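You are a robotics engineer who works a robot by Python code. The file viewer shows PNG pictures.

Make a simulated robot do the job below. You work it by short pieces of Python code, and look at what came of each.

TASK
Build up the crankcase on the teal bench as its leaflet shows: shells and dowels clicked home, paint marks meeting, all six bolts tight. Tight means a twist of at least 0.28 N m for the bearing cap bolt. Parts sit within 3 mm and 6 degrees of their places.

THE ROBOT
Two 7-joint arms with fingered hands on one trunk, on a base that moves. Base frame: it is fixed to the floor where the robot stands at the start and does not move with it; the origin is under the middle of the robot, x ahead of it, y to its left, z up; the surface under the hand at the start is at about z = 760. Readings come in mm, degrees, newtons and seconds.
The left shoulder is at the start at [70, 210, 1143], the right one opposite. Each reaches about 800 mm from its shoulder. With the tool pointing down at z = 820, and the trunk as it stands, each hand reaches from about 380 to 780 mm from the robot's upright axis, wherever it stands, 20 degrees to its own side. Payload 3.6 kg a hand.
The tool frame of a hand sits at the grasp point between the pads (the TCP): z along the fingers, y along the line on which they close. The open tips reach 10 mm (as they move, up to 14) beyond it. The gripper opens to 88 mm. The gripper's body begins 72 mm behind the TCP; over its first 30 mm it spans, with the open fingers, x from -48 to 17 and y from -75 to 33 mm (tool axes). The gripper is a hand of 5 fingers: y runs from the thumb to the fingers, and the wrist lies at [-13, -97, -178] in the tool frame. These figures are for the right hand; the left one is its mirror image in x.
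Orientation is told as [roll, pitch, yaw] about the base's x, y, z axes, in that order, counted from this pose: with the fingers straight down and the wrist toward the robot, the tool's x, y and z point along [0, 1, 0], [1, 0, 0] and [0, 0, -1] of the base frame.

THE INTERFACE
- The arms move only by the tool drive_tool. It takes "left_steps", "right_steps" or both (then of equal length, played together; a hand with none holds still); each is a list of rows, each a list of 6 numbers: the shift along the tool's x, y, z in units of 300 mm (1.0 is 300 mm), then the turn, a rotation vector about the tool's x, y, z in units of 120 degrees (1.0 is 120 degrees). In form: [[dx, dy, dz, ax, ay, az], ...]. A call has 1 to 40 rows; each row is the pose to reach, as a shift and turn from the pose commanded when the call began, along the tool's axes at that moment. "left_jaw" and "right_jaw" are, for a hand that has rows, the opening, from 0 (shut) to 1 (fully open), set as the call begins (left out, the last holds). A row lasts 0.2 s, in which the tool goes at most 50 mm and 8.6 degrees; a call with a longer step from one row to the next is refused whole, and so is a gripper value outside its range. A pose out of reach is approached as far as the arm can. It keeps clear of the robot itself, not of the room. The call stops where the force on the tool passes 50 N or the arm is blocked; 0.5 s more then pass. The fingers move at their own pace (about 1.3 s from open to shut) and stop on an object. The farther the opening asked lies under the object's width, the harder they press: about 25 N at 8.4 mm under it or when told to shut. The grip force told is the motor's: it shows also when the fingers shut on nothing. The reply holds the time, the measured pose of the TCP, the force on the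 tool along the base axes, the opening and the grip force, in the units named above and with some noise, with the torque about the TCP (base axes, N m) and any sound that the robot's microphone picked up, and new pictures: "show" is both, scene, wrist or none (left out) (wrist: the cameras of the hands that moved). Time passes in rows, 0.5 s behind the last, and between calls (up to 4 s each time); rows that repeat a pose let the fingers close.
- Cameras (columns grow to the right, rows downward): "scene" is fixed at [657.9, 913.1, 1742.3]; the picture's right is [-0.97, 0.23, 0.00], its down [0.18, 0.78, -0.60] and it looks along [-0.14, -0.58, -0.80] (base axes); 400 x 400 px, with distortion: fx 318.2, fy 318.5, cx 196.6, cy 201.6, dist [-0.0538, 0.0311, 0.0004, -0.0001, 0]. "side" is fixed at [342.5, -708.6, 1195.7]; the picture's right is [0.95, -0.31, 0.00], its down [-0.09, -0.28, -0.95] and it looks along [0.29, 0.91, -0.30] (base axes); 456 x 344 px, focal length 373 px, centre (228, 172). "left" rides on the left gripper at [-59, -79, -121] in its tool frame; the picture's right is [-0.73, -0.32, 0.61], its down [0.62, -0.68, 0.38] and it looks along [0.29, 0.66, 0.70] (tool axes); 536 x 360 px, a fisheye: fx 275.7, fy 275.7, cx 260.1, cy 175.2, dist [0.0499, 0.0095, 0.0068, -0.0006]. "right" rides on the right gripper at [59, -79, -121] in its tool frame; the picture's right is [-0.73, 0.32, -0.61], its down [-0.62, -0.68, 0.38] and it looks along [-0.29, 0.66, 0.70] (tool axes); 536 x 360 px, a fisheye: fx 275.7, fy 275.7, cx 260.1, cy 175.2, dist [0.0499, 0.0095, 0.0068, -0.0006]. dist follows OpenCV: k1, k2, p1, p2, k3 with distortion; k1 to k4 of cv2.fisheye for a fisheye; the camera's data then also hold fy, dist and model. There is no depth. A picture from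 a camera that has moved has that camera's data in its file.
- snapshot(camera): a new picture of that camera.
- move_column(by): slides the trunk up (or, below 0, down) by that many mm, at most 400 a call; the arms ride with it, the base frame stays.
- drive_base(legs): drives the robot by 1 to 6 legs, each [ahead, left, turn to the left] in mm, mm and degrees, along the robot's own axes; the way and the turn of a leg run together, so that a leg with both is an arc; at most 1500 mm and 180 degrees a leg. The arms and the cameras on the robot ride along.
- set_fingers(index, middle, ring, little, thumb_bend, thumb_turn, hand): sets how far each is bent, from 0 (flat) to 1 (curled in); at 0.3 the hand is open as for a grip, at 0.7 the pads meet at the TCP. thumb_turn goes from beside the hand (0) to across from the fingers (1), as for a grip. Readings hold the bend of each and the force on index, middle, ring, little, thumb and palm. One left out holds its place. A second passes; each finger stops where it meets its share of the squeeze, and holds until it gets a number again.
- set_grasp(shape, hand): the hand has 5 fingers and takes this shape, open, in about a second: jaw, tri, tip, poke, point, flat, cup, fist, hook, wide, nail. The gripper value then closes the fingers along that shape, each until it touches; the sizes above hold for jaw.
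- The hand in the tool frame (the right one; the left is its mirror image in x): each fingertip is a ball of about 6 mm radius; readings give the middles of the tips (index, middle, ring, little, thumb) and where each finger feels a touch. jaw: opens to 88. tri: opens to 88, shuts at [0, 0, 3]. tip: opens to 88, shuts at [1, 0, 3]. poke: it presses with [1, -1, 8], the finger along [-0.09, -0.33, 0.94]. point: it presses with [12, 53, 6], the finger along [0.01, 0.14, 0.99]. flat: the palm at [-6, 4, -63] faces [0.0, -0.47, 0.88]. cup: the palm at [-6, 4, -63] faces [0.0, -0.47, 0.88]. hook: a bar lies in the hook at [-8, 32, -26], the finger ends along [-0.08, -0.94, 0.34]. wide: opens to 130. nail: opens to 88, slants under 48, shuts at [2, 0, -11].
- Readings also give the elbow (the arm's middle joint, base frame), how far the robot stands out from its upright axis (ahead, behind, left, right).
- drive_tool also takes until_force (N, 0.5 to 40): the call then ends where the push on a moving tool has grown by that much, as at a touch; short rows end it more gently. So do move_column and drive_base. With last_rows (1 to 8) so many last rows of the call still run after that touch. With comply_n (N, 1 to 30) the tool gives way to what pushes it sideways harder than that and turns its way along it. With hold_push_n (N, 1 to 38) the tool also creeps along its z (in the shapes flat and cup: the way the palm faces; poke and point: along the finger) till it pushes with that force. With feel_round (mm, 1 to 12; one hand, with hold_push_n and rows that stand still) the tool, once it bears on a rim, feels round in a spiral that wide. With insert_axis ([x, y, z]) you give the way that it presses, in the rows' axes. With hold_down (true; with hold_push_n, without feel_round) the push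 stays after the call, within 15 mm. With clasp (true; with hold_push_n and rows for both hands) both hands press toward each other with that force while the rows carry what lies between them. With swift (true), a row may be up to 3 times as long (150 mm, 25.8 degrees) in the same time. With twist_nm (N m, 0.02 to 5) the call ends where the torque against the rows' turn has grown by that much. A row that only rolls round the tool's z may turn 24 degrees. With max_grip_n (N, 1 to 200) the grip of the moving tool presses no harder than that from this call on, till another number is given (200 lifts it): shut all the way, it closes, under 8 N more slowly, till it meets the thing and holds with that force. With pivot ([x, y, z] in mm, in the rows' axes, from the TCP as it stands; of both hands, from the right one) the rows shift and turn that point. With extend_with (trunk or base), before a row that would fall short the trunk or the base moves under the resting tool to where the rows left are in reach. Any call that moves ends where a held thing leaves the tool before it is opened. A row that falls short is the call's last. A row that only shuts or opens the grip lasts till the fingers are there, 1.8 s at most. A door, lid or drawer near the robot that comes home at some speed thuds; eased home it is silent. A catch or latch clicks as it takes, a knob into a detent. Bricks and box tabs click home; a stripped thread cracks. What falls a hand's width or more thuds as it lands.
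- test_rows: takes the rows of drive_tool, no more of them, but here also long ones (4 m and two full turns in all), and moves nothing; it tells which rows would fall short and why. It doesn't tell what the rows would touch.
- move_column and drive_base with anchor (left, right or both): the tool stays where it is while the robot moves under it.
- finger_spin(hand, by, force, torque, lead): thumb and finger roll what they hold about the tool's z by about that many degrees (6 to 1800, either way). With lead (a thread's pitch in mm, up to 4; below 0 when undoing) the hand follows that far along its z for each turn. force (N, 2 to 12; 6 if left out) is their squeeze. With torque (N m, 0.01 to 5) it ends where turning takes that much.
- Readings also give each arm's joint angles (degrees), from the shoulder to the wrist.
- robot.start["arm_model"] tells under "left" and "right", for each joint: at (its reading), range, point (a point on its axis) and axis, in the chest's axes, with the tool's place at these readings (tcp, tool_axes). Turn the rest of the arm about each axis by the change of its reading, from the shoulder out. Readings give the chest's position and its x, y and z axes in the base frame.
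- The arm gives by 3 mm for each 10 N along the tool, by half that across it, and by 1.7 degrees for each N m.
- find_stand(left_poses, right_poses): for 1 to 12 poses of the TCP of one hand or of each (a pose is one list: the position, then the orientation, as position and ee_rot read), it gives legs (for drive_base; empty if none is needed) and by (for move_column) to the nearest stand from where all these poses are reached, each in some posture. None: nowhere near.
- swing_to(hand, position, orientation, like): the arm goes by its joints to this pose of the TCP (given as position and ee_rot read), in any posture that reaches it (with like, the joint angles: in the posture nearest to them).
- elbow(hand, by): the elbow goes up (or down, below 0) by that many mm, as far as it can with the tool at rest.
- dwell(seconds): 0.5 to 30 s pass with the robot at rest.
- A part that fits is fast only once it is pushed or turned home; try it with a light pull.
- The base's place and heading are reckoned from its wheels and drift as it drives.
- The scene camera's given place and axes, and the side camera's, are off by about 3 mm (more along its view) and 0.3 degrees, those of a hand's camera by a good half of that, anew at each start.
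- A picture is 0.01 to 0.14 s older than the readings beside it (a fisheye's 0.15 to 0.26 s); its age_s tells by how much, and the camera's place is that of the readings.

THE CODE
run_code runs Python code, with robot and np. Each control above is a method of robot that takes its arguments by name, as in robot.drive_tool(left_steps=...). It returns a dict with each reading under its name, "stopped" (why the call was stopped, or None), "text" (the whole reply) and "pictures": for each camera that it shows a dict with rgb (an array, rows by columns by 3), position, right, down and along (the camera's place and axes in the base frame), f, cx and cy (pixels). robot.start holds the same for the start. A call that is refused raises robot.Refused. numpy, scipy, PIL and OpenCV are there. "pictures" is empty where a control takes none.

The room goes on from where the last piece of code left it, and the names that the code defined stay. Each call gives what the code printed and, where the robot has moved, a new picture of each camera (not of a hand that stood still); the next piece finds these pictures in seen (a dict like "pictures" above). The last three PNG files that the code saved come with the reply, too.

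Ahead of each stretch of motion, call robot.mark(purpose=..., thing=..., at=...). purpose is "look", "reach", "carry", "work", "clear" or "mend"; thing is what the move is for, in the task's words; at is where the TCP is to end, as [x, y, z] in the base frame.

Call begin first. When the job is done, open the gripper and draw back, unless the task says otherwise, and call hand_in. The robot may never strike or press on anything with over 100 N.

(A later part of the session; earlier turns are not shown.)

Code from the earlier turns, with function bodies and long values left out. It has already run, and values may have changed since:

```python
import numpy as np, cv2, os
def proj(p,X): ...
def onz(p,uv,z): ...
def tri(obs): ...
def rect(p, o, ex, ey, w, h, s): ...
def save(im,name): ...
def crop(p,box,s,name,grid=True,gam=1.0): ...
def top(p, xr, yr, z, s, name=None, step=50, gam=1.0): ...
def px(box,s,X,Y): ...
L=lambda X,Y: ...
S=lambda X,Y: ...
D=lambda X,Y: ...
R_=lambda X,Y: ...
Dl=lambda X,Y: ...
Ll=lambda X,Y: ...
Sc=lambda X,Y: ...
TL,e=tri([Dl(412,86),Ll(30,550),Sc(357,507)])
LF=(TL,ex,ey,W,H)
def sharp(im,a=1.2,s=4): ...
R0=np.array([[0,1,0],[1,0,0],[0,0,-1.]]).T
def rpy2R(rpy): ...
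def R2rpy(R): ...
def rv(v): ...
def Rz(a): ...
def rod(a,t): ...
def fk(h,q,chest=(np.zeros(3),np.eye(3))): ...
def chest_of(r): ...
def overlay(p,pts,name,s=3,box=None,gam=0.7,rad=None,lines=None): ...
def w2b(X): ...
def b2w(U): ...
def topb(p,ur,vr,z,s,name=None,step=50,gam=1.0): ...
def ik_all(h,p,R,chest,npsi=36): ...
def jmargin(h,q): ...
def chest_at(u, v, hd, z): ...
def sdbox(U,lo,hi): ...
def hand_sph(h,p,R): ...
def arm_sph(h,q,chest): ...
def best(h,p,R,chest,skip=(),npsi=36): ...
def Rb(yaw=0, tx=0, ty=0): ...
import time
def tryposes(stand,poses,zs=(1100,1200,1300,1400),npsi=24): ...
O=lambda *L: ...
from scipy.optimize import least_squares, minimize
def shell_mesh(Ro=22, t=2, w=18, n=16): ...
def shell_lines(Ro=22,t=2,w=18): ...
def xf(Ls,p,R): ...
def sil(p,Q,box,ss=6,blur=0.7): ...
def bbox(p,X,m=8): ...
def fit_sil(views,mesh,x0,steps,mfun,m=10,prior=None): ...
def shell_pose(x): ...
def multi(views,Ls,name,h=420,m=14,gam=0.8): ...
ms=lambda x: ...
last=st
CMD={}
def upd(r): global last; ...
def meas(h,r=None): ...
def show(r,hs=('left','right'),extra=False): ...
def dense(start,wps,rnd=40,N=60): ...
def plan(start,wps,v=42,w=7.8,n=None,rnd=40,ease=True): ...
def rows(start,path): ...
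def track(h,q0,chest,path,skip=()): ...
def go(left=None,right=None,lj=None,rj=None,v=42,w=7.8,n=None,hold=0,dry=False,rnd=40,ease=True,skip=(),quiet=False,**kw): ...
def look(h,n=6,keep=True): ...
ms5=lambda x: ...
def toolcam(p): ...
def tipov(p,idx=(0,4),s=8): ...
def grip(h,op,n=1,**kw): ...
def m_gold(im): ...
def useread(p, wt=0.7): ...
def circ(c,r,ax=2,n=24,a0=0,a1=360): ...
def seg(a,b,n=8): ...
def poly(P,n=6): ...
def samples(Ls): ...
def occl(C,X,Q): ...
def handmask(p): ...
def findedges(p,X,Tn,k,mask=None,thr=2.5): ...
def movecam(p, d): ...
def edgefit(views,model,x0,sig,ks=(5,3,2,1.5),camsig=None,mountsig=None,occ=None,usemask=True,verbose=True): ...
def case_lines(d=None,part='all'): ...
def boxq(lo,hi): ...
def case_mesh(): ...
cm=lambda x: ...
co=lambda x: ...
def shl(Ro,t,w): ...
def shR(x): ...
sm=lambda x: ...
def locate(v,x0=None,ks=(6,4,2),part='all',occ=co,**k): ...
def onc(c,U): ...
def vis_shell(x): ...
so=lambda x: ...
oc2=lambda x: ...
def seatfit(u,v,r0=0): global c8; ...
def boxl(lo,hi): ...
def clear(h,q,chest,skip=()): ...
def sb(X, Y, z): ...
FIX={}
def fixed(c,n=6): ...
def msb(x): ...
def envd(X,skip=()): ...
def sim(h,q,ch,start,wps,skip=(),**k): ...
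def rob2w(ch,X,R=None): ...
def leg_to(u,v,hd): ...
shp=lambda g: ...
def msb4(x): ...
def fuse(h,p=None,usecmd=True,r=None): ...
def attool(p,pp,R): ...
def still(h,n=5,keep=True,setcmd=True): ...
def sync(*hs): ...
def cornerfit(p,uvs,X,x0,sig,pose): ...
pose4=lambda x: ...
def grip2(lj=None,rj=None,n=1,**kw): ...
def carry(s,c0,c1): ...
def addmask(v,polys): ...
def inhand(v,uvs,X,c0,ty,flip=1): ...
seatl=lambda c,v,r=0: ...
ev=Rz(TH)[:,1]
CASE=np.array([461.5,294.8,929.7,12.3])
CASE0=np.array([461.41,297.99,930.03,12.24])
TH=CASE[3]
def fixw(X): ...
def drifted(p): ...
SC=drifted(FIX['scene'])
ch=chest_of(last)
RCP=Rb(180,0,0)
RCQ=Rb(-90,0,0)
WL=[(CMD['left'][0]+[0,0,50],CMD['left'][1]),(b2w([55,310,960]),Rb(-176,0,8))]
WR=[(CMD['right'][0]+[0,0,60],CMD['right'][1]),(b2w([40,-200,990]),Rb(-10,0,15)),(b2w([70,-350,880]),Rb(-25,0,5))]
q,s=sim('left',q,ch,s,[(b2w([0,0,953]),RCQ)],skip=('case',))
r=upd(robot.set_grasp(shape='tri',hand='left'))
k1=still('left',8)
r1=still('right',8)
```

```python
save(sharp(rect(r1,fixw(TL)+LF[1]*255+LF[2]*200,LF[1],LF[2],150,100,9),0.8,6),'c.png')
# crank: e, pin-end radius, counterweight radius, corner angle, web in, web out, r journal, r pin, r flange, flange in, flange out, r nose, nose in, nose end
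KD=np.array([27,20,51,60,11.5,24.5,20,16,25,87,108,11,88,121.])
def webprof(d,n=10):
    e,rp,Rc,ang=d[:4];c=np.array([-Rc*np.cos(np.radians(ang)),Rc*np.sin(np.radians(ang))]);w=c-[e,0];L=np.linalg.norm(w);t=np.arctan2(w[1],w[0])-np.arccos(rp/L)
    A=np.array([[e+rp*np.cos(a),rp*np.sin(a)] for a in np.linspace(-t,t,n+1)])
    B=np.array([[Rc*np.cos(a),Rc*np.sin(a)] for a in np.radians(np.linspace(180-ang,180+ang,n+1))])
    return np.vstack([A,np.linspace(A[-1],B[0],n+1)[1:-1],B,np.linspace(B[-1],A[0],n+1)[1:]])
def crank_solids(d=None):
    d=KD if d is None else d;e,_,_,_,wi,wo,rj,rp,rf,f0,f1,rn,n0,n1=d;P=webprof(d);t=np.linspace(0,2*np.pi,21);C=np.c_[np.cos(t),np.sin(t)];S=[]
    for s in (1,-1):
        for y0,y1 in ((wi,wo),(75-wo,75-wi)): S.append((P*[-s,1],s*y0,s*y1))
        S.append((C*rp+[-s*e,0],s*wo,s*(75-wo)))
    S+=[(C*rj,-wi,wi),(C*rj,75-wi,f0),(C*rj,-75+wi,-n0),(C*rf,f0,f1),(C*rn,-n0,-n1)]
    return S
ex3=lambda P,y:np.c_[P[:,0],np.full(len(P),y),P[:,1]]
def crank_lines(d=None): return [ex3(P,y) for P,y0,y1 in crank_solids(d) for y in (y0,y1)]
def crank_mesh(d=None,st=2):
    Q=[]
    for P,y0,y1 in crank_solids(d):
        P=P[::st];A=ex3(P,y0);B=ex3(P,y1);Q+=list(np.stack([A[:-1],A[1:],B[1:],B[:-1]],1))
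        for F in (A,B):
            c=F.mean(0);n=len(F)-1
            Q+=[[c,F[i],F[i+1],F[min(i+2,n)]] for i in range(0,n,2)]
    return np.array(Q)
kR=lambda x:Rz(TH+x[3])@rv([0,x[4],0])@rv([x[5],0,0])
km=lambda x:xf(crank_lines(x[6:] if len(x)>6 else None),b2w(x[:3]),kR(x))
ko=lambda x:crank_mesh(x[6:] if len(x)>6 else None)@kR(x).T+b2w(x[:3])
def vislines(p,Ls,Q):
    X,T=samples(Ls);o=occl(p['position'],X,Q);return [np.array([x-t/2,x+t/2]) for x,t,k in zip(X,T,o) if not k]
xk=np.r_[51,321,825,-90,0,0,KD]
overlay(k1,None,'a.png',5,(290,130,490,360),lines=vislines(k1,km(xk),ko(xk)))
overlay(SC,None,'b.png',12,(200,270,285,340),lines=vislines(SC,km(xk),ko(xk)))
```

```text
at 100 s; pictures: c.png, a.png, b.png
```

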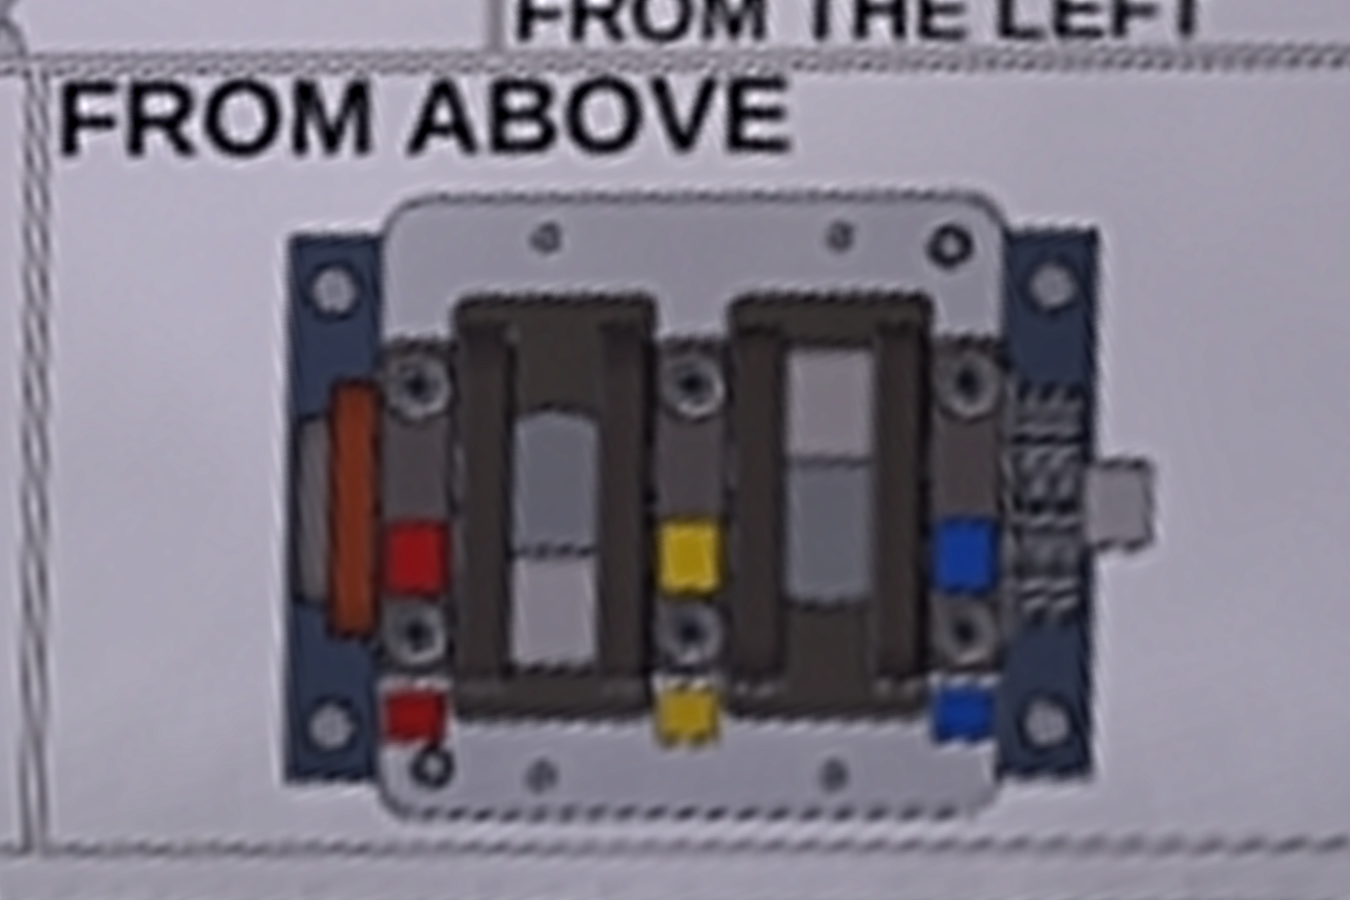

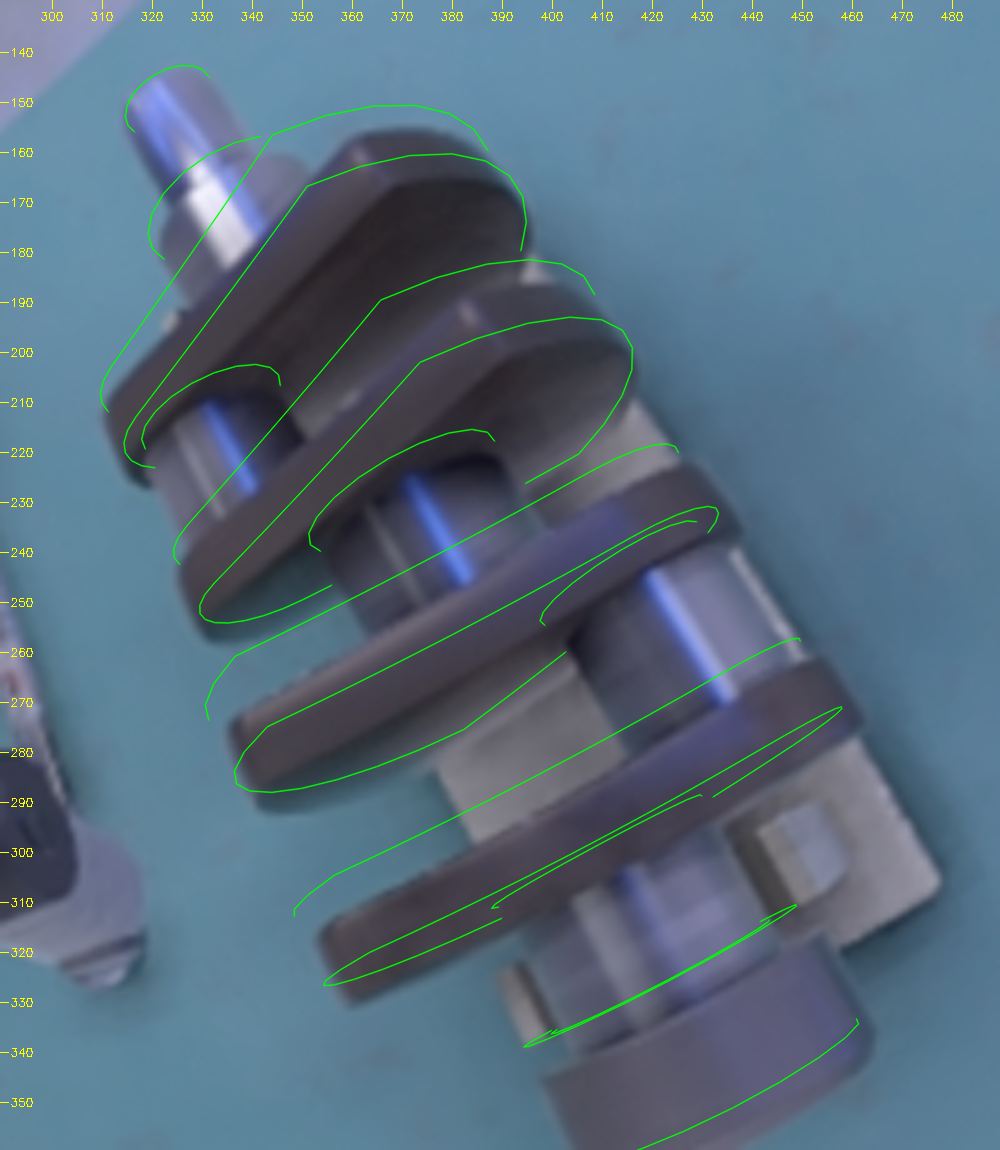

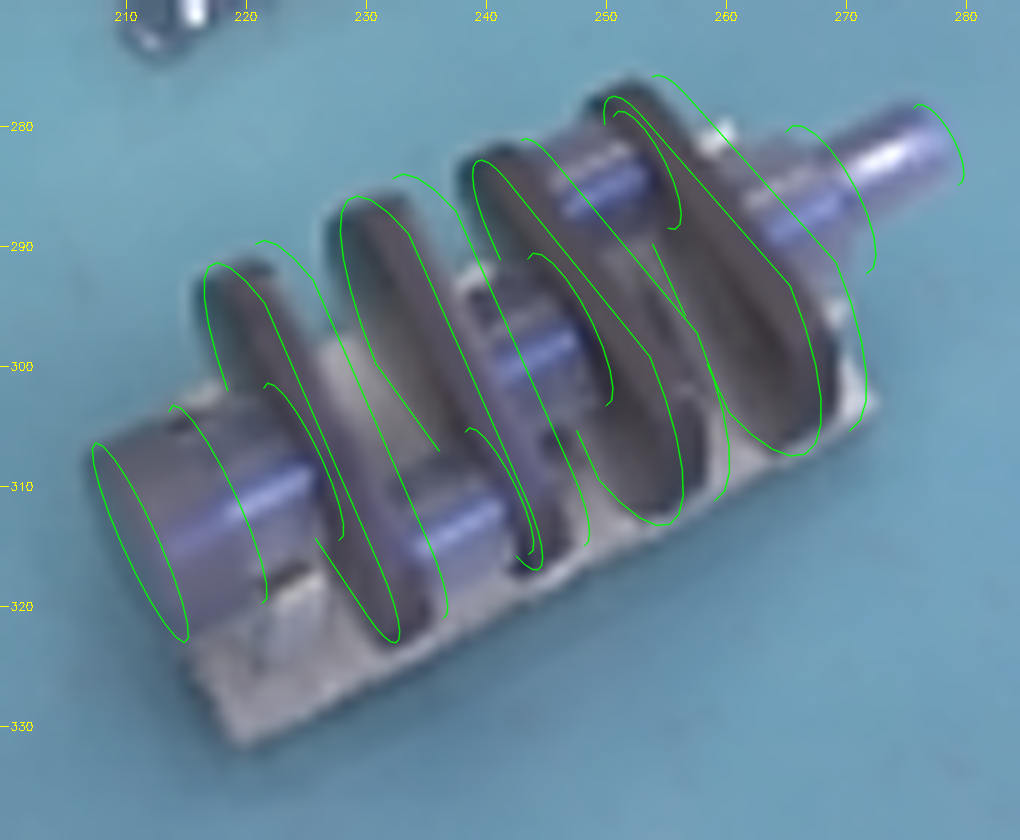

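```python
uv=[px((290,130),5,*q) for q in [(352,143),(368,175),(460,303),(478,338),(235,722),(262,780),(323,932),(352,992)]]
ys=[-63,-50,-25,-12,12,25,50,63]
def f(x):
    X=np.array([[np.sign(y)*x[4],y,x[5]] for y in ys])@kR([0,0,0,x[3],x[6],0]).T+b2w(x[:3]);return np.r_[(proj(k1,X)-uv).ravel(),(x[2]-825)/5,x[6]/3,(np.hypot(x[4],x[5])-50)/1]
o=least_squares(f,[53,321,825,-90,38,34,0]);print(o.x.round(1),o.fun.round(1))
x=o.x;xk=np.r_[x[:4],x[6],0,[28,20,50,np.degrees(np.arctan2(x[5],x[4])),12,25,20,16,25,87,107,12,88,125]]
SC['mask']=np.zeros((400,400),np.uint8)
for i in range(2):
    xk,_,_=edgefit([k1,SC],km,xk,[3,3,3,1,3,0,2,2,2,3,1,1,.3,1,1,1,2,1,2,2],ks=(4,3,2) if i==0 else (2,1.5),occ=ko,camsig=(.5,.05))
overlay(k1,None,'a.png',5,(290,130,490,360),lines=vislines(k1,km(xk),ko(xk)))
```

```text
[ 55.  321.7 824.6 -88.9  36.3  34.3   3.1] [-2.6 -1.6  1.6  2.1 -1.6 -2.3  3.1  2.8 -1.1 -0.5 -0.3  1.3 -0.1 -2.2
  0.8  0.3 -0.1  1.  -0. ]
fit [ 5.6480e+01  3.2165e+02  8.2687e+02 -8.9570e+01 -7.1000e-01  0.0000e+00
  2.7800e+01  2.0130e+01  4.9120e+01  4.4620e+01  1.2050e+01  2.5030e+01
  1.9730e+01  1.5600e+01  2.4600e+01  8.6880e+01  1.0759e+02  1.1500e+01
  8.7260e+01  1.2295e+02] sd [0.49 0.51 0.7  0.13 0.71 0.   0.39 0.38 0.22 0.82 0.11 0.1  0.26 0.37
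 0.6  0.24 0.39 0.48 0.54 0.72] [(297, 0.26), (314, 0.29)]
fit [ 56.51 321.72 826.93 -89.51  -1.06   0.    27.68  20.18  49.11  44.84
  12.08  25.    19.54  15.36  24.44  86.85 107.65  11.46  87.39 122.91] sd [0.49 0.52 0.72 0.14 0.74 0.   0.42 0.41 0.23 0.86 0.11 0.11 0.26 0.4
 0.66 0.26 0.41 0.49 0.57 0.75] [(290, 0.23), (310, 0.25)]
at 100 s; pictures: a.png
```

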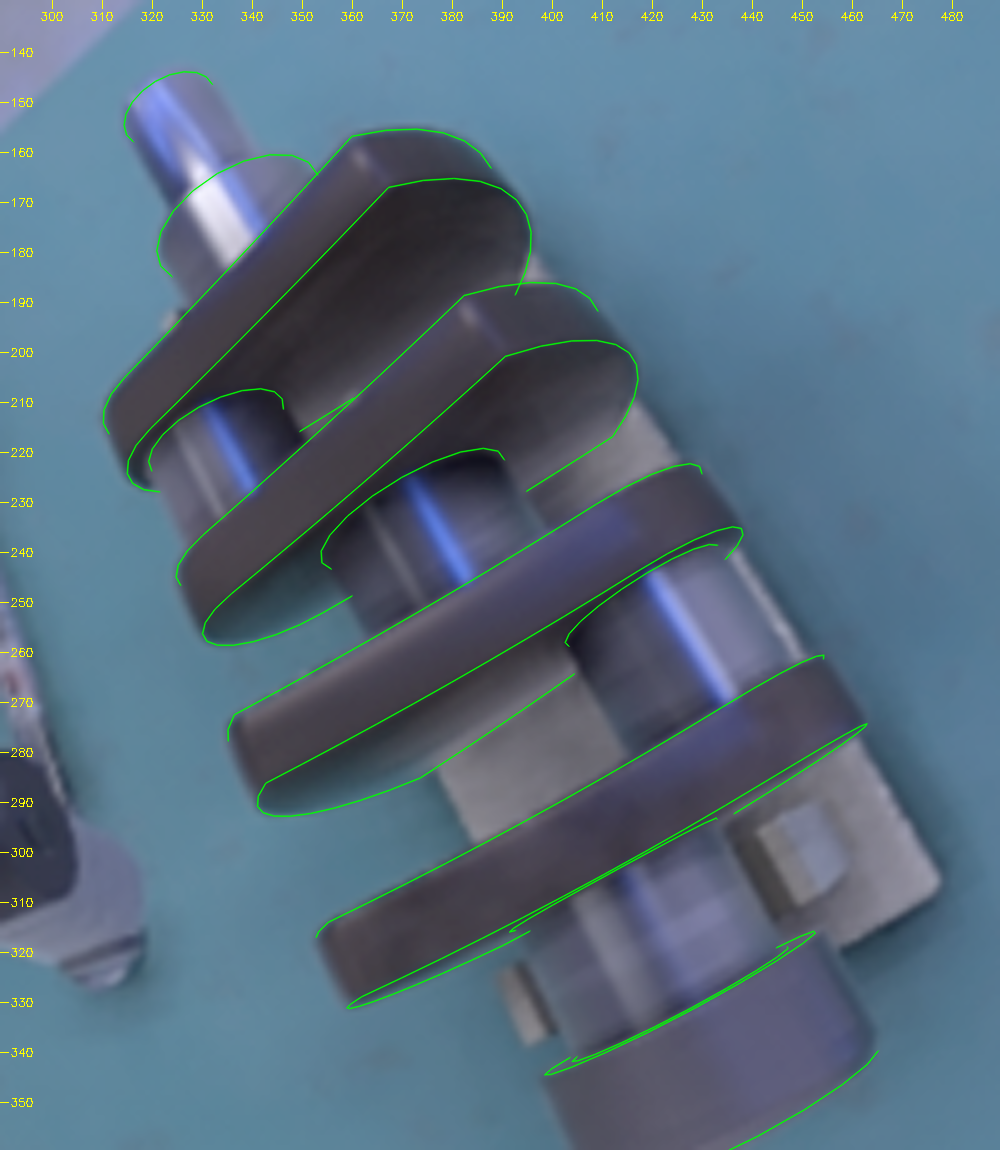

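```python
KD=np.array([27.8,20.1,49.3,44.7,12.05,25,19.8,15.5,24.8,86.9,107.6,11.8,87.4,123.5]);xk=xk[:6]
RCP=Rb(180.5,0,0);pk=b2w([xk[0],xk[1]+1.2,xk[2]+18])-RCP@[0,-1,0]
wp=[(pk+[0,0,45],RCP),(pk,RCP)]
go(left=wp,dry=True,skip=('crank',))
go(left=wp,lj=61/88,v=25,rnd=20)
k2=still('left');show(last,['left'],True)
x2,_,_=edgefit([k2],km,xk,[2,2,2,1,1,0],ks=(3,2,1.5),occ=ko);p,R=k2['tool'];print(R.T@(b2w(x2[:3])-p))
overlay(k2,None,'a.png',4,(180,90,420,360),lines=vislines(k2,km(x2),ko(x2)))
```

```text
left 5 {'worst': (110, 'bench', 4), 'jm': 4, 'err': np.float64(0.2), 'q': array([  55.,   49., -112.,   69.,   99.,  -70., -161.])}
every row is in reach
left fingertips at the last pose, as now bent (base frame): [[397.0, 618.0, 841.0], [399.0, 604.0, 841.0], [457.0, 603.0, 892.0], [460.0, 593.0, 897.0], [495.0, 633.0, 844.0]]
t 103.9 stopped: None
left pos [448.3 620.9 849.6] bench [ 56.6 321.4 849.6] rot [-0.1, -0.6, -167.2] F [3.5, 2.0, 11.4] T [-0.2, 0.52, 0.0] w 60.2 gf 0.0 ff [0.0, 11.3, 0.0, 0.0, 0.0, 0.0] 
   q [56.7, 49.0, -115.8, 70.0, 101.4, -69.7, -161.1] clear -11.0 crank
   left_touch : [None, [5.0, 47.5, -3.6], None, None, None]
   left joints allow a turn about the tool's z of : [70.0, -200.0]
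t 104.4 stopped: None
left pos [447.3 621.4 848. ] bench [ 55.7 322.1 848. ] rot [-0.1, -0.7, -167.1] F [3.5, 0.1, 9.6] T [-0.16, 0.43, 0.04] w 59.8 gf 0.0 ff [0.0, 9.2, 0.0, 0.1, 0.0, 0.0] 
   q [56.7, 48.9, -115.8, 69.8, 101.5, -69.8, -161.1] clear -11.0 crank
   tips [[-7.3, 37.8, 2.9], [7.6, 34.5, 3.1], [21.2, -5.9, -46.8], [31.1, -8.0, -52.7], [-0.1, -36.9, 2.9]] bend [0.42, 0.43, 0.95, 0.96, 0.42, 0.99]
   left_mean force : [3.25, 0.22, 10.55]
   left_touch : [None, [5.5, 48.7, -2.9], None, None, None]
   right_mean force : [-0.27, 0.11, -0.2]
   _dw : True
fit [ 5.7020e+01  3.2266e+02  8.2661e+02 -8.9420e+01 -6.6000e-01  0.0000e+00] sd [0.11 0.11 0.21 0.12 0.43 0.  ] [(157, 0.25)]
[-0.43312585 -1.03807542 21.29389775]
at 104 s; pictures: scene, left, side, a.png
```

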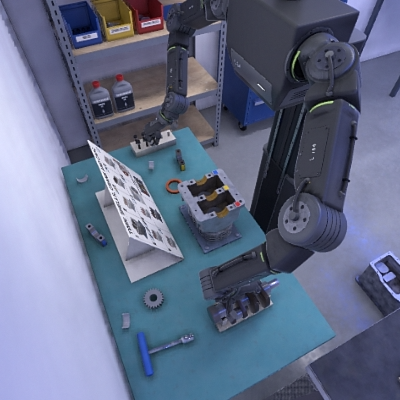

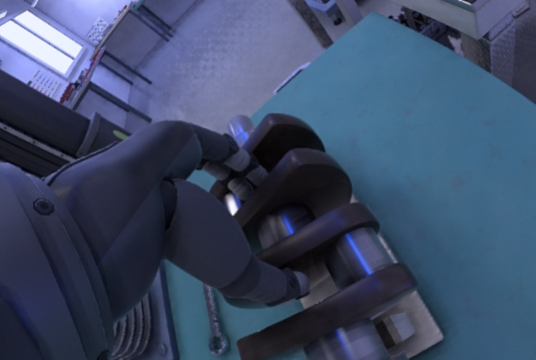

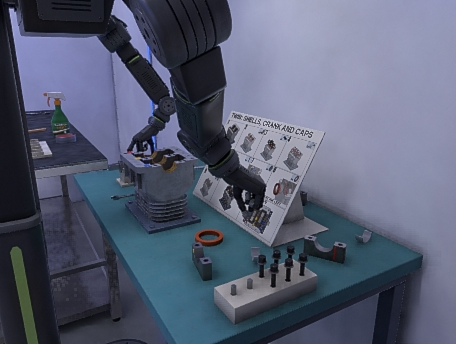

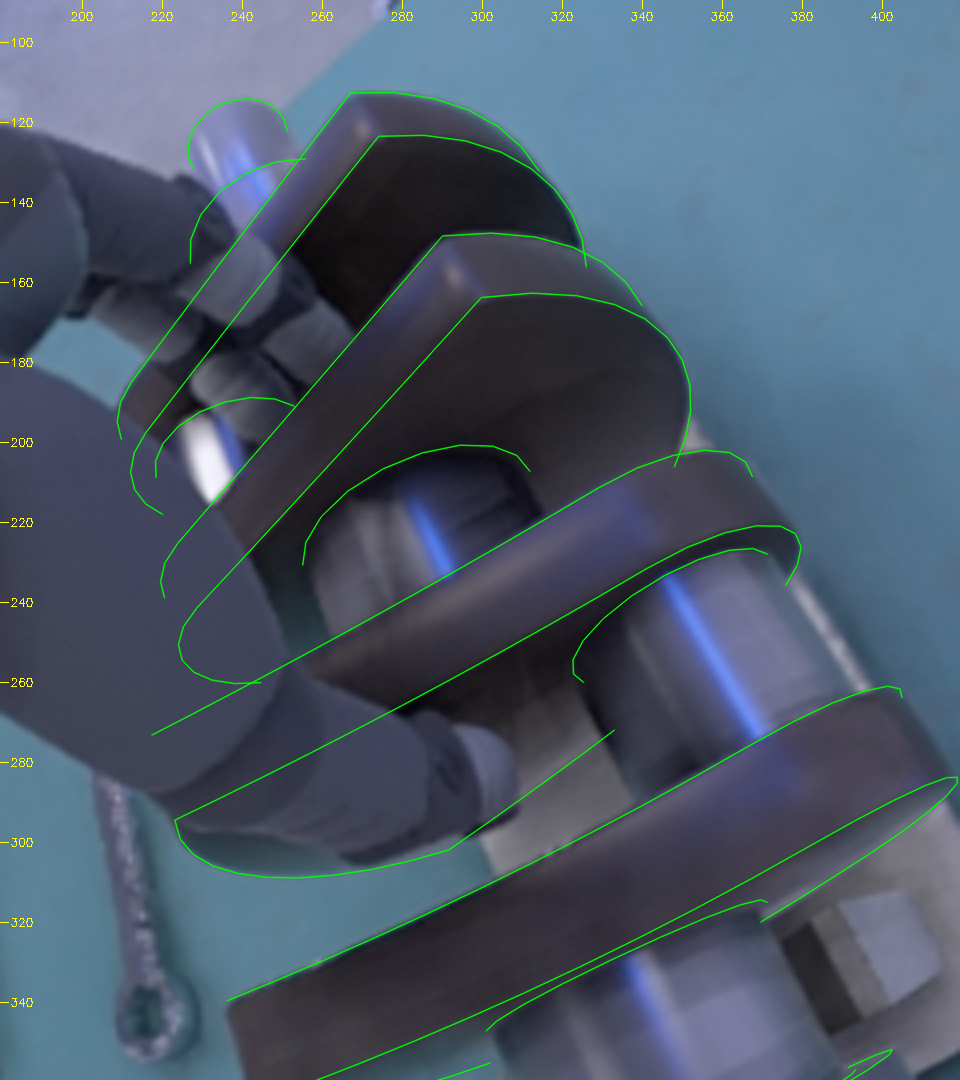

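```python
grip('left',0.3,max_grip_n=200)
k3=still('left');show(last,['left'],True)
x3,_,_=edgefit([k3],km,x2,[2,2,2,1,1,0],ks=(3,2,1.5),occ=ko);p,R=k3['tool'];print(R.T@(b2w(x3[:3])-p))
overlay(k3,None,'a.png',4,(180,90,420,360),lines=vislines(k3,km(x3),ko(x3)))
```

```text
t 105.8 stopped: None
left pos [447.3 621.6 843.5] bench [ 55.7 322.3 843.5] rot [-0.1, 0.2, -167.3] F [0.3, 1.5, 0.0] T [0.06, -0.01, -0.04] w 37.8 gf 24.9 ff [11.7, 12.0, 0.1, 0.0, 25.6, 0.1] 
   q [56.5, 49.1, -116.0, 70.2, 100.8, -68.6, -160.7] clear -15.0 crank
   tips [[-6.5, 25.8, 3.4], [7.4, 26.1, 2.9], [20.5, -5.7, -52.6], [31.0, -5.8, -57.4], [0.5, -31.4, 2.4]] bend [0.52, 0.52, 0.99, 1.0, 0.55, 1.0]
   left_mean force : [1.82, 0.52, 0.76]
   left_touch : [[-6.6, 22.8, 2.3], [7.9, 23.1, 2.9], None, None, [-0.1, -27.5, 3.2]]
   right_mean force : [0.11, -0.05, 0.43]
   left joints allow a turn about the tool's z of : [70.0, -200.0]
t 106.3 stopped: None
left pos [447.4 621.3 843.6] bench [ 55.8 322.  843.6] rot [-0.1, 0.2, -167.2] F [1.1, 0.1, -0.2] T [-0.02, 0.0, 0.03] w 37.5 gf 24.6 ff [11.9, 12.2, 0.1, 0.0, 25.7, 0.0] 
   q [56.4, 49.1, -116.0, 70.2, 100.9, -68.6, -160.7] clear -15.0 crank
   tips [[-6.5, 25.8, 3.4], [6.5, 26.7, 3.1], [21.1, -4.1, -54.2], [31.4, -5.6, -59.4], [0.5, -31.4, 2.4]] bend [0.52, 0.52, 1.0, 1.0, 0.55, 1.0]
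   left_mean force : [1.96, 0.97, -0.24]
   left_touch : [[-7.0, 23.0, 3.0], [7.3, 23.0, 2.5], None, None, [-0.3, -28.0, 3.7]]
   right_mean force : [0.42, -0.17, 0.32]
   _dw : True
fit [ 5.6770e+01  3.2157e+02  8.2591e+02 -8.9470e+01 -7.0000e-01  0.0000e+00] sd [0.11 0.11 0.22 0.11 0.43 0.  ] [(151, 0.26)]
[ 0.89634715 -0.95917084 17.69507743]
at 106 s; pictures: scene, left, side, a.png
```

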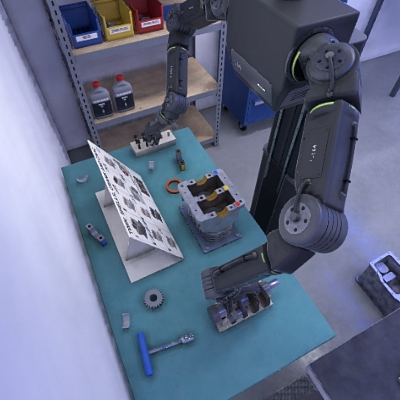

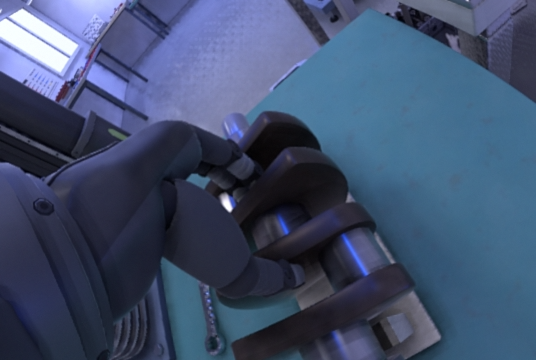

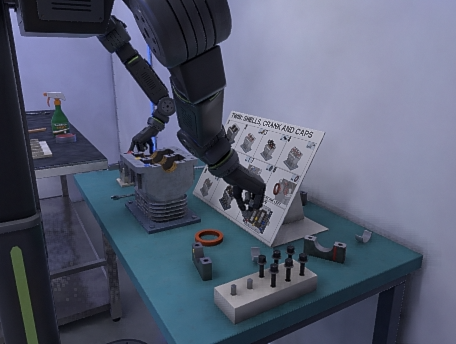

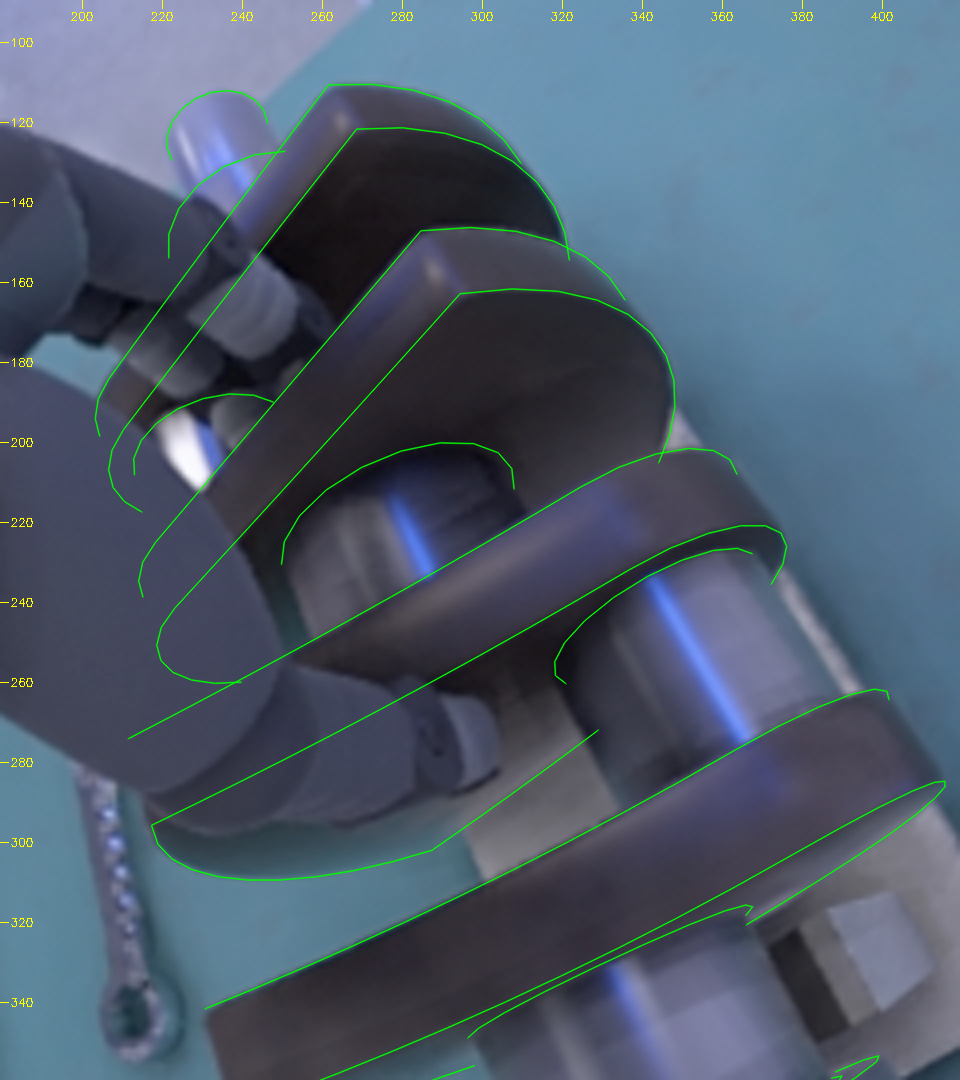

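```python
robot.mark(purpose='carry',thing='crankshaft',at=list(b2w([0,0,947])))
p,R=CMD['left']
go(left=[(p+[0,0,45],R)],v=14)
k4=still('left');show(last,['left'],True)
x4=x3.copy();x4[:3]=w2b(k4['tool'][0]+k4['tool'][1]@[.9,-1,18.5])
x4,_,_=edgefit([k4],km,x4,[2,2,3,1,3,3],ks=(6,4,3,2,1.5),occ=ko);p,R=k4['tool'];print(R.T@(b2w(x4[:3])-p))
overlay(k4,None,'a.png',4,(180,90,420,360),lines=vislines(k4,km(x4),ko(x4)))
```

```text
t 107.7 stopped: stopped in row 5 (left hand): the held thing left the tool; the commanded pose is now the measured one
left pos [447.3 620.5 874.7] bench [ 55.5 321.2 874.7] rot [-0.1, 0.1, -167.2] F [-0.7, -0.2, 0.0] T [0.02, -0.03, -0.02] w 24.0 gf 0.0 ff [0.0, 0.1, 0.0, 0.0, 0.0, 0.0] 
   q [61.1, 53.2, -117.3, 77.9, 99.9, -70.6, -157.4] clear 17.0 crank
   left joints allow a turn about the tool's z of : [70.0, -190.0]
   stopped in row 5 (left hand) : the held thing left the tool; the commanded pose is now the measured one
t 108.2 stopped: None
left pos [447.3 621.  875.1] bench [ 55.6 321.7 875.1] rot [-0.1, 0.2, -167.2] F [-0.6, 0.8, 0.2] T [0.04, -0.03, -0.02] w 26.1 gf 0.1 ff [0.0, 0.0, 0.1, 0.1, 0.0, 0.1] 
   q [61.2, 53.3, -117.3, 77.9, 99.9, -70.6, -157.5] clear 17.0 crank
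   tips [[-6.3, 19.0, 4.7], [7.4, 19.2, 2.8], [21.3, -6.1, -47.8], [30.0, -7.3, -52.1], [0.2, -20.0, 1.6]] bend [0.58, 0.58, 0.95, 0.96, 0.58, 1.0]
   left_mean force : [0.23, -0.25, 0.18]
   right_mean force : [0.19, -0.29, -0.24]
   _dw : True
fit [ 5.8320e+01  3.2388e+02  8.5781e+02 -8.8980e+01  1.9000e+00  7.6000e-01] sd [0.18 0.19 0.41 0.21 0.76 0.27] [(75, 0.58)]
[-1.36938455 -2.46936292 17.48707628]
at 112 s; pictures: scene, left, side, a.png
```

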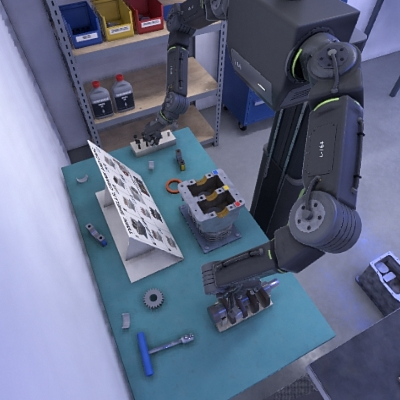

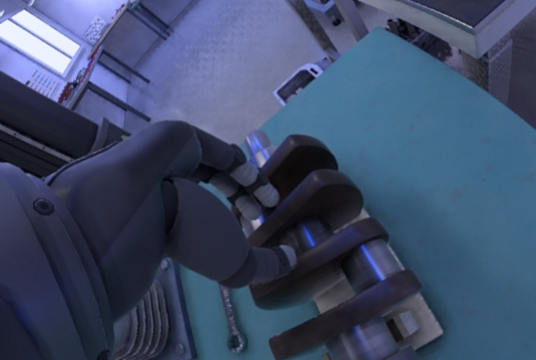

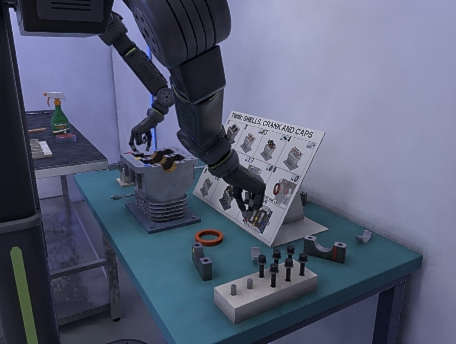

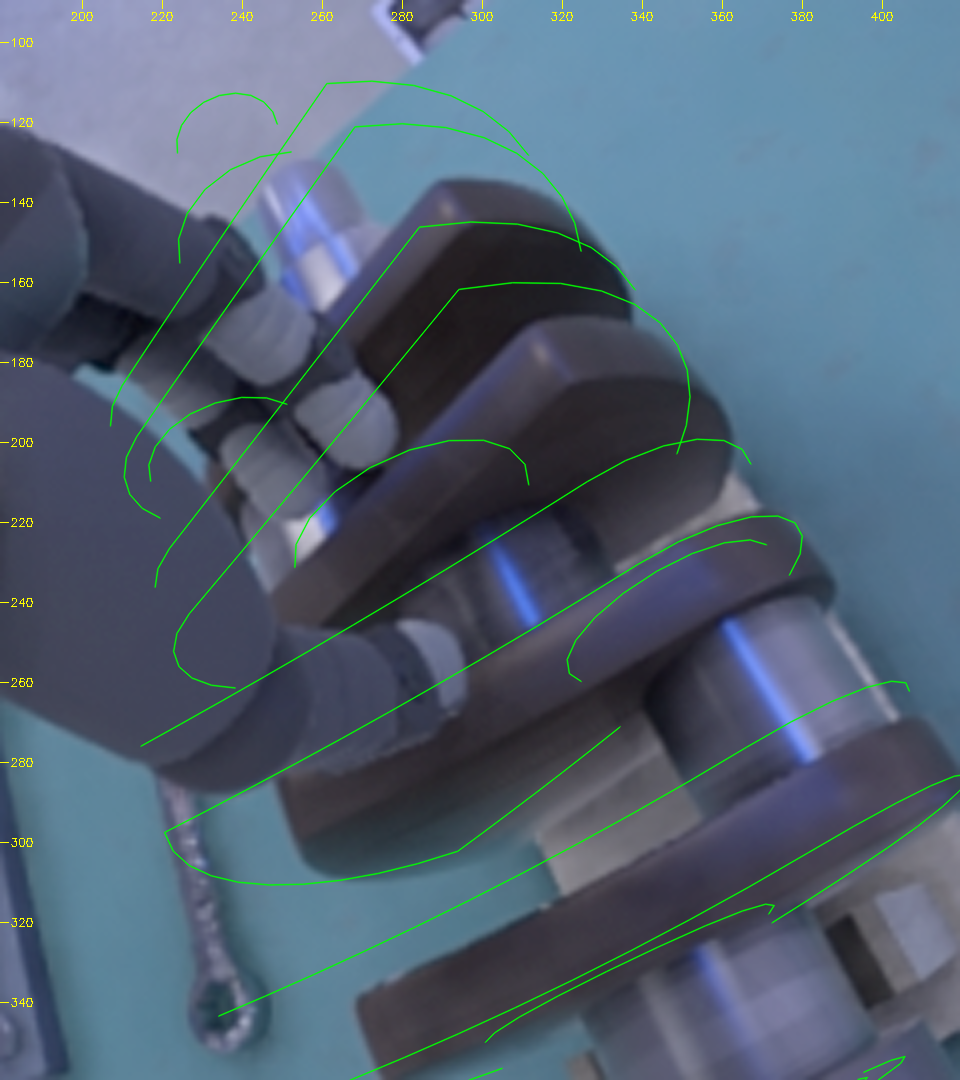

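```python
x4,_,_=edgefit([k4],km,x3,[2,2,2,1,3,1],ks=(4,3,2,1.5),occ=ko)
def crank_pose(U,yaw): return b2w(U),Rz(TH+yaw)
def hand_on_crank(cp,h,flip,tx,tau):
    # tau: wrist leans outward along the crank
    sg=1 if h=='left' else -1;off=np.array([0,98,-6.]) if h=='left' else np.array([0,-108,-3.5])
    R=rv([-sg*tau,0,0])@rv([0,tx,0])@Rz(flip)@R0
    return cp[0]+cp[1]@off,cp[1]@R
KEY=[([56.5,322,827],-89.5),([50,300,930],-80),([25,170,995],-45),([0,0,990],0),([0,0,930],0)]
def score(h,g,ch):
    m=99
    for U,y in KEY:
        p,R=hand_on_crank(crank_pose(U,y),h,*g);Q=ik_all(h,p,R,ch,18)
        if not len(Q): return -1
        J=jmargin(h,Q);b=-1
        for i in np.argsort(-J)[:3]:
            c,_=clear(h,Q[i],ch,('case','crank'));b=max(b,min(J[i],c/2))
        m=min(m,b)
        if m<3: return m
    return m
t=time.time();RES=[]
for st_ in [(-251,-52,0)]+[(u,v,hd) for u in (-400,-300) for v in (50,150,250) for hd in (0,-25)]:
    ch=chest_at(*st_,1400);o={}
    for h in ('left','right'):
        G=[(f,tx,tau) for f in (0,180) for tx in (-25,0,25) for tau in (0,20,40)]
        sc=[score(h,g,ch) for g in G];i=np.argsort(sc)[::-1][:3];o[h]=[(G[j],round(sc[j])) for j in i]
    print(st_,o)
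print(time.time()-t)
```

```text
fit [ 5.6770e+01  3.2169e+02  8.2636e+02 -8.9520e+01 -9.2000e-01 -1.0000e-02] sd [0.13 0.12 0.26 0.11 0.47 0.15] [(194, 0.25)]
(-251, -52, 0) {'left': [((180, -25, 20), 12), ((180, -25, 0), 9), ((0, 25, 0), 8)], 'right': [((180, 25, 40), -1), ((180, 25, 20), -1), ((180, 25, 0), -1)]}
(-400, 50, 0) {'left': [((180, 25, 40), -1), ((180, 25, 20), -1), ((180, 25, 0), -1)], 'right': [((180, 25, 40), -1), ((180, 25, 20), -1), ((180, 25, 0), -1)]}
(-400, 50, -25) {'left': [((180, -25, 0), 16), ((0, 25, 0), 13), ((180, 0, 0), 9)], 'right': [((180, 25, 40), -1), ((180, 25, 20), -1), ((180, 25, 0), -1)]}
(-400, 150, 0) {'left': [((180, 25, 40), -1), ((180, 25, 20), -1), ((180, 25, 0), -1)], 'right': [((180, 0, 20), 8), ((180, -25, 20), 4), ((180, -25, 40), 4)]}
(-400, 150, -25) {'left': [((0, 25, 0), 19), ((180, -25, 0), 10), ((0, 0, 0), 4)], 'right': [((180, 25, 40), -1), ((180, 25, 20), -1), ((180, 25, 0), -1)]}
(-400, 250, 0) {'left': [((180, 25, 40), -1), ((180, 25, 20), -1), ((180, 25, 0), -1)], 'right': [((180, -25, 20), 19), ((180, -25, 40), 18), ((180, -25, 0), 16)]}
(-400, 250, -25) {'left': [((0, 25, 0), 15), ((180, -25, 0), 15), ((0, 0, 0), 3)], 'right': [((0, 25, 40), 4), ((180, -25, 20), 3), ((180, 25, 20), 1)]}
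(-300, 50, 0) {'left': [((180, -25, 20), 15), ((180, -25, 0), 15), ((0, 25, 0), 11)], 'right': [((180, 0, 20), 3), ((180, 25, 20), 2), ((180, 0, 40), 1)]}
(-300, 50, -25) {'left': [((180, -25, 0), 12), ((180, 0, 20), 9), ((180, -25, 20), 9)], 'right': [((180, 25, 40), -1), ((180, 25, 20), -1), ((180, 25, 0), -1)]}
(-300, 150, 0) {'left': [((0, 25, 0), 16), ((180, -25, 0), 12), ((180, -25, 20), 11)], 'right': [((180, 0, 0), 10), ((180, -25, 20), 9), ((180, 0, 40), 8)]}
(-300, 150, -25) {'left': [((180, -25, 20), 16), ((0, 25, 20), 13), ((0, -25, 0), 12)], 'right': [((180, 0, 20), 8), ((180, 0, 40), 3), ((180, 0, 0), 2)]}
(-300, 250, 0) {'left': [((0, 25, 0), 8), ((180, -25, 0), 7), ((0, 0, 0), 3)], 'right': [((180, -25, 0), 11), ((180, 0, 20), 9), ((180, 0, 0), 8)]}
(-300, 250, -25) {'left': [((0, 25, 20), 20), ((0, 25, 0), 14), ((180, -25, 20), 13)], 'right': [((180, -25, 20), 14), ((0, 25, 40), 14), ((180, -25, 40), 13)]}
1.5458498001098633
at 112 s; pictures: none, as the robot has not moved
```

```python
def base_clear(st_):
    u,v,hd=st_;t=np.linspace(0,2*np.pi,40);pts=np.c_[np.sign(np.cos(t))*185+100*np.cos(t)+15,np.sign(np.sin(t))*145+100*np.sin(t),0*t]
    pts=np.vstack([pts,np.c_[np.linspace(-170,200,10),np.full(10,245),np.zeros(10)]]);U=pts@Rz(hd).T+[u,v,0]
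    col=np.array([[-75,100,0],[-75,-100,0]])@Rz(hd).T+[u,v,0]
    return min(552-U[:,1].max(),np.linalg.norm(U[:,:2]-[-105,480],axis=1).min()-35,U[:,0].min()+780,-152-col[:,0].max())
rng=np.random.default_rng(0)
KEY=[([56.5,322,827],-89.5),([54,315,900],-86),([45,250,965],-65),([25,150,985],-35),([0,0,985],0),([0,0,930],0)]
def total(x):
    ch=chest_at(x[0],x[1],x[2],x[3])
    return min(score('left',(0,x[4],x[5]),ch),score('right',(180,x[6],x[7]),ch),base_clear(x[:3])/3)
lo=np.array([-420,50,-35,1300,-10,-10,-30,0]);hi=np.array([-230,280,15,1400,30,35,15,45])
t=time.time()
for x0 in ([-300,150,0,1400,25,0,-15,15],[-300,200,-15,1400,25,10,-20,20]):
    x=np.array(x0,float);b=total(x)
    for it in range(260):
        y=np.clip(x+rng.normal(size=8)*[20,20,4,20,5,6,5,6]*(rng.random(8)<.5),lo,hi);s=total(y)
        if s>=b: x,b=y,s
    print(x.round(),b,base_clear(x[:3]),time.time()-t)
```

```text
[-3.230e+02  1.500e+02 -1.000e+00  1.395e+03  2.700e+01  8.000e+00
 -1.300e+01  2.500e+01] 17.292766511938567 55.16484304427068 10.6316077709198
[-306.  193.  -17. 1387.   30.  -10.  -20.   38.] 15.45483519693147 53.09828770642956 20.66369104385376
at 112 s; pictures: none, as the robot has not moved
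```

```python
W2=(-323,150,0);GL=(0,25,8);GR=(180,-13,25)
def hand_on_crank(cp,h,back=0):
    flip,tx,tau=GL if h=='left' else GR;sg=1 if h=='left' else -1
    R=rv([-sg*tau,0,0])@rv([0,tx,0])@Rz(flip)@R0
    off=np.array([0,98.,0])+R@[0,1.5,7.5-back] if h=='left' else np.array([0,-108.,0])+R@[0,1,4-back]
    return cp[0]+cp[1]@off,cp[1]@R
cp0=crank_pose(x4[:3],x4[3]);sync('left','right');ch=chest_of(last);c2=chest_at(*W2,ch[0][2])
WL=[(CMD['left'][0]+[0,0,40],CMD['left'][1]),hand_on_crank(cp0,'left',85)]
WR=[(b2w([60,-290,980]),Rb(0,0,0)),(b2w([70,-170,1020]),Rb(45,0,0))]
ql,sl=sim('left',last['left_joint angles'],ch,CMD['left'],WL,skip=('crank',));qr,sr=sim('right',last['right_joint angles'],ch,CMD['right'],WR)
for t_ in np.linspace(0,1,6)[1:]:
    o=track('left',ql,(ch[0]+(c2[0]-ch[0])*t_,ch[1]),[sl],('crank',));ql=o['q']
print(o);sr=carry(sr,ch,c2);print(w2b(sr[0]))
pre=hand_on_crank(cp0,'right',85)
qr,sr=sim('right',qr,c2,sr,[(pre[0]+[0,0,60]-60*ev,pre[1]),pre],skip=('crank',))
ql,sl=sim('left',ql,c2,sl,[hand_on_crank(cp0,'left')],skip=('crank',));qr,sr=sim('right',qr,c2,sr,[hand_on_crank(cp0,'right')],skip=('crank',))
def crank_path(c0,wps,n):
    return plan(c0,[crank_pose(*w) for w in wps],v=1e3,w=1e3,n=n,rnd=60)
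cpath=crank_path(cp0,[([56.5,322,900],-89.5),([45,270,990],-65),([0,0,990],0)],24)+crank_path(crank_pose([0,0,990],0),[([0,0,930],0)],4)
for h,q in (('left',ql),('right',qr)): print(h,track(h,q,c2,[hand_on_crank(c,h) for c in cpath],('crank','case')))
```

```text
left 14 {'worst': (136, 'leaf', 13), 'jm': 8, 'err': np.float64(0.1), 'q': array([  66.,   51., -113.,   74.,  104.,  -48.,  -73.])}
    right 11 {'worst': (77, 'block', 0), 'jm': 7, 'err': np.float64(0.2), 'q': array([ 38.,  61., -83., 136.,  21., -51.,  42.])}
{'worst': (136, 'leaf', 0), 'jm': 29, 'err': np.float64(0.0), 'q': array([  66.,   20., -111.,   56.,  104.,  -52.,  -57.])}
[  -1.37761841   33.28002    1020.58040367]
    right 10 {'worst': (33, 'self', 5), 'jm': 4, 'err': np.float64(0.3), 'q': array([  32.,   -7., -106.,   85.,    2.,  -66.,   17.])}
    left 4 {'worst': (65, 'bench', 3), 'jm': 29, 'err': np.float64(0.1), 'q': array([  54.,   13., -107.,   33.,  109.,  -51.,  -76.])}
    right 4 {'worst': (51, 'self', 3), 'jm': 16, 'err': np.float64(0.2), 'q': array([  30.,   -7., -107.,   68.,    0.,  -50.,   18.])}
left {'worst': (74, 'bench', 0), 'jm': 12, 'err': np.float64(0.3), 'q': array([  62.,   13., -115.,  100.,   41.,  -63.,  108.])}
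right {'worst': (53, 'self', 0), 'jm': 0, 'err': np.float64(0.3), 'q': array([  82.,   53., -140.,   97.,  125.,  -44., -172.])}
at 112 s; pictures: none, as the robot has not moved
```

```python
def tracks(h,q,ch,path,skip=()):
    Q=[];e=0;c=1e9
    for s in path:
        o=track(h,q,ch,[s],skip);q=o['q'];Q.append(q);e=max(e,o['err']);c=min(c,o['worst'][0])
    return np.array(Q),e,c
print(tracks('right',qr,c2,[hand_on_crank(c,'right') for c in cpath],('crank','case'))[0][::2])
qr0=qr.copy();ql0=ql.copy();out=[]
for W in [(-323,150,0),(-323,190,0),(-300,170,-10),(-360,190,5)]:
  cc_=chest_at(*W,1397)
  for GR in [(180,tx,tau) for tx in (-30,-20,-10) for tau in (5,20,35)]:
    Q,e,c=tracks('right',track('right',qr0,cc_,[hand_on_crank(cp0,'right')]*2)['q'],cc_,[hand_on_crank(c,'right') for c in cpath[::2]+cpath[-1:]],('crank','case'))
    out.append((jmargin('right',Q).min(),c,e,W,GR,Q[-1],np.abs(np.diff(Q,axis=0)).max()))
  Q,e,c=tracks('left',track('left',ql0,cc_,[hand_on_crank(cp0,'left')]*2)['q'],cc_,[hand_on_crank(c,'left') for c in cpath[::2]+cpath[-1:]],('crank','case'));print(W,'left',jmargin('left',Q).min(),c,e,base_clear(W))
for o in sorted(out,key=lambda o:-o[0])[:10]: print(o)
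```

```text
[[  31.   -6. -107.   70.    1.  -51.   17.]
 [  34.   -4. -106.   81.    4.  -59.   16.]
 [  39.    1. -105.   93.    8.  -63.   12.]
 [  45.    9. -106.  106.   13.  -63.    6.]
 [  52.   18. -108.  118.   20.  -58.   -2.]
 [  60.   29. -114.  125.   26.  -48.  -13.]
 [  70.   38. -122.  128.   34.  -36.  -27.]
 [  83.   41. -137.  127.   47.  -22.  -45.]
 [  92.   44. -147.  124.   85.  -15.  -92.]
 [  94.   51. -147.  119.  113.  -25. -133.]
 [  96.   55. -147.  113.  122.  -37. -153.]
 [  97.   57. -147.  108.  124.  -45. -165.]
 [  95.   56. -147.  105.  126.  -45. -169.]
 [  85.   53. -142.   98.  126.  -44. -172.]]
(-323, 150, 0) left 13.0 74 0.2 50.935089512101186
(-323, 190, 0) left 15.0 74 0.4 11.114104157375472
(-300, 170, -10) left 6.0 74 0.3 61.34260173650988
(-360, 190, 5) left 11.0 78 43.9 10.347952967255502
(np.float64(17.0), 83, np.float64(0.4), (-360, 190, 5), (180, -20, 5), array([  70.,   64., -119.,  103.,   86.,  -55., -139.]), np.float64(20.0))
(np.float64(15.0), 68, np.float64(0.5), (-323, 190, 0), (180, -20, 5), array([  72.,   61., -122.,  107.,   83.,  -55., -135.]), np.float64(20.0))
(np.float64(14.0), 64, np.float64(0.3), (-323, 150, 0), (180, -10, 5), array([  72.,   51., -122.,  101.,   95.,  -62., -137.]), np.float64(20.0))
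(np.float64(14.0), 84, np.float64(0.3), (-323, 190, 0), (180, -10, 5), array([  75.,   55., -126.,   99.,   97.,  -61., -144.]), np.float64(21.0))
(np.float64(12.0), 52, np.float64(0.4), (-323, 150, 0), (180, -20, 5), array([  69.,   57., -118.,  108.,   80.,  -57., -127.]), np.float64(18.0))
(np.float64(12.0), 54, np.float64(0.3), (-300, 170, -10), (180, -10, 5), array([  73.,   43., -122.,   97.,   95.,  -65., -140.]), np.float64(19.0))
(np.float64(12.0), 92, np.float64(0.5), (-360, 190, 5), (180, -10, 5), array([  73.,   59., -122.,   94.,  100.,  -62., -147.]), np.float64(21.0))
(np.float64(8.0), 42, np.float64(0.6), (-300, 170, -10), (180, -20, 5), array([  73.,   48., -122.,  105.,   82.,  -58., -132.]), np.float64(18.0))
(np.float64(8.0), 32, np.float64(0.4), (-300, 170, -10), (180, -20, 20), array([  82.,   48., -137.,  101.,  109.,  -41., -158.]), np.float64(31.0))
(np.float64(7.0), 47, np.float64(0.5), (-323, 150, 0), (180, -20, 20), array([  83.,   56., -139.,  105.,  107.,  -38., -154.]), np.float64(30.0))
at 112 s; pictures: none, as the robot has not moved
```

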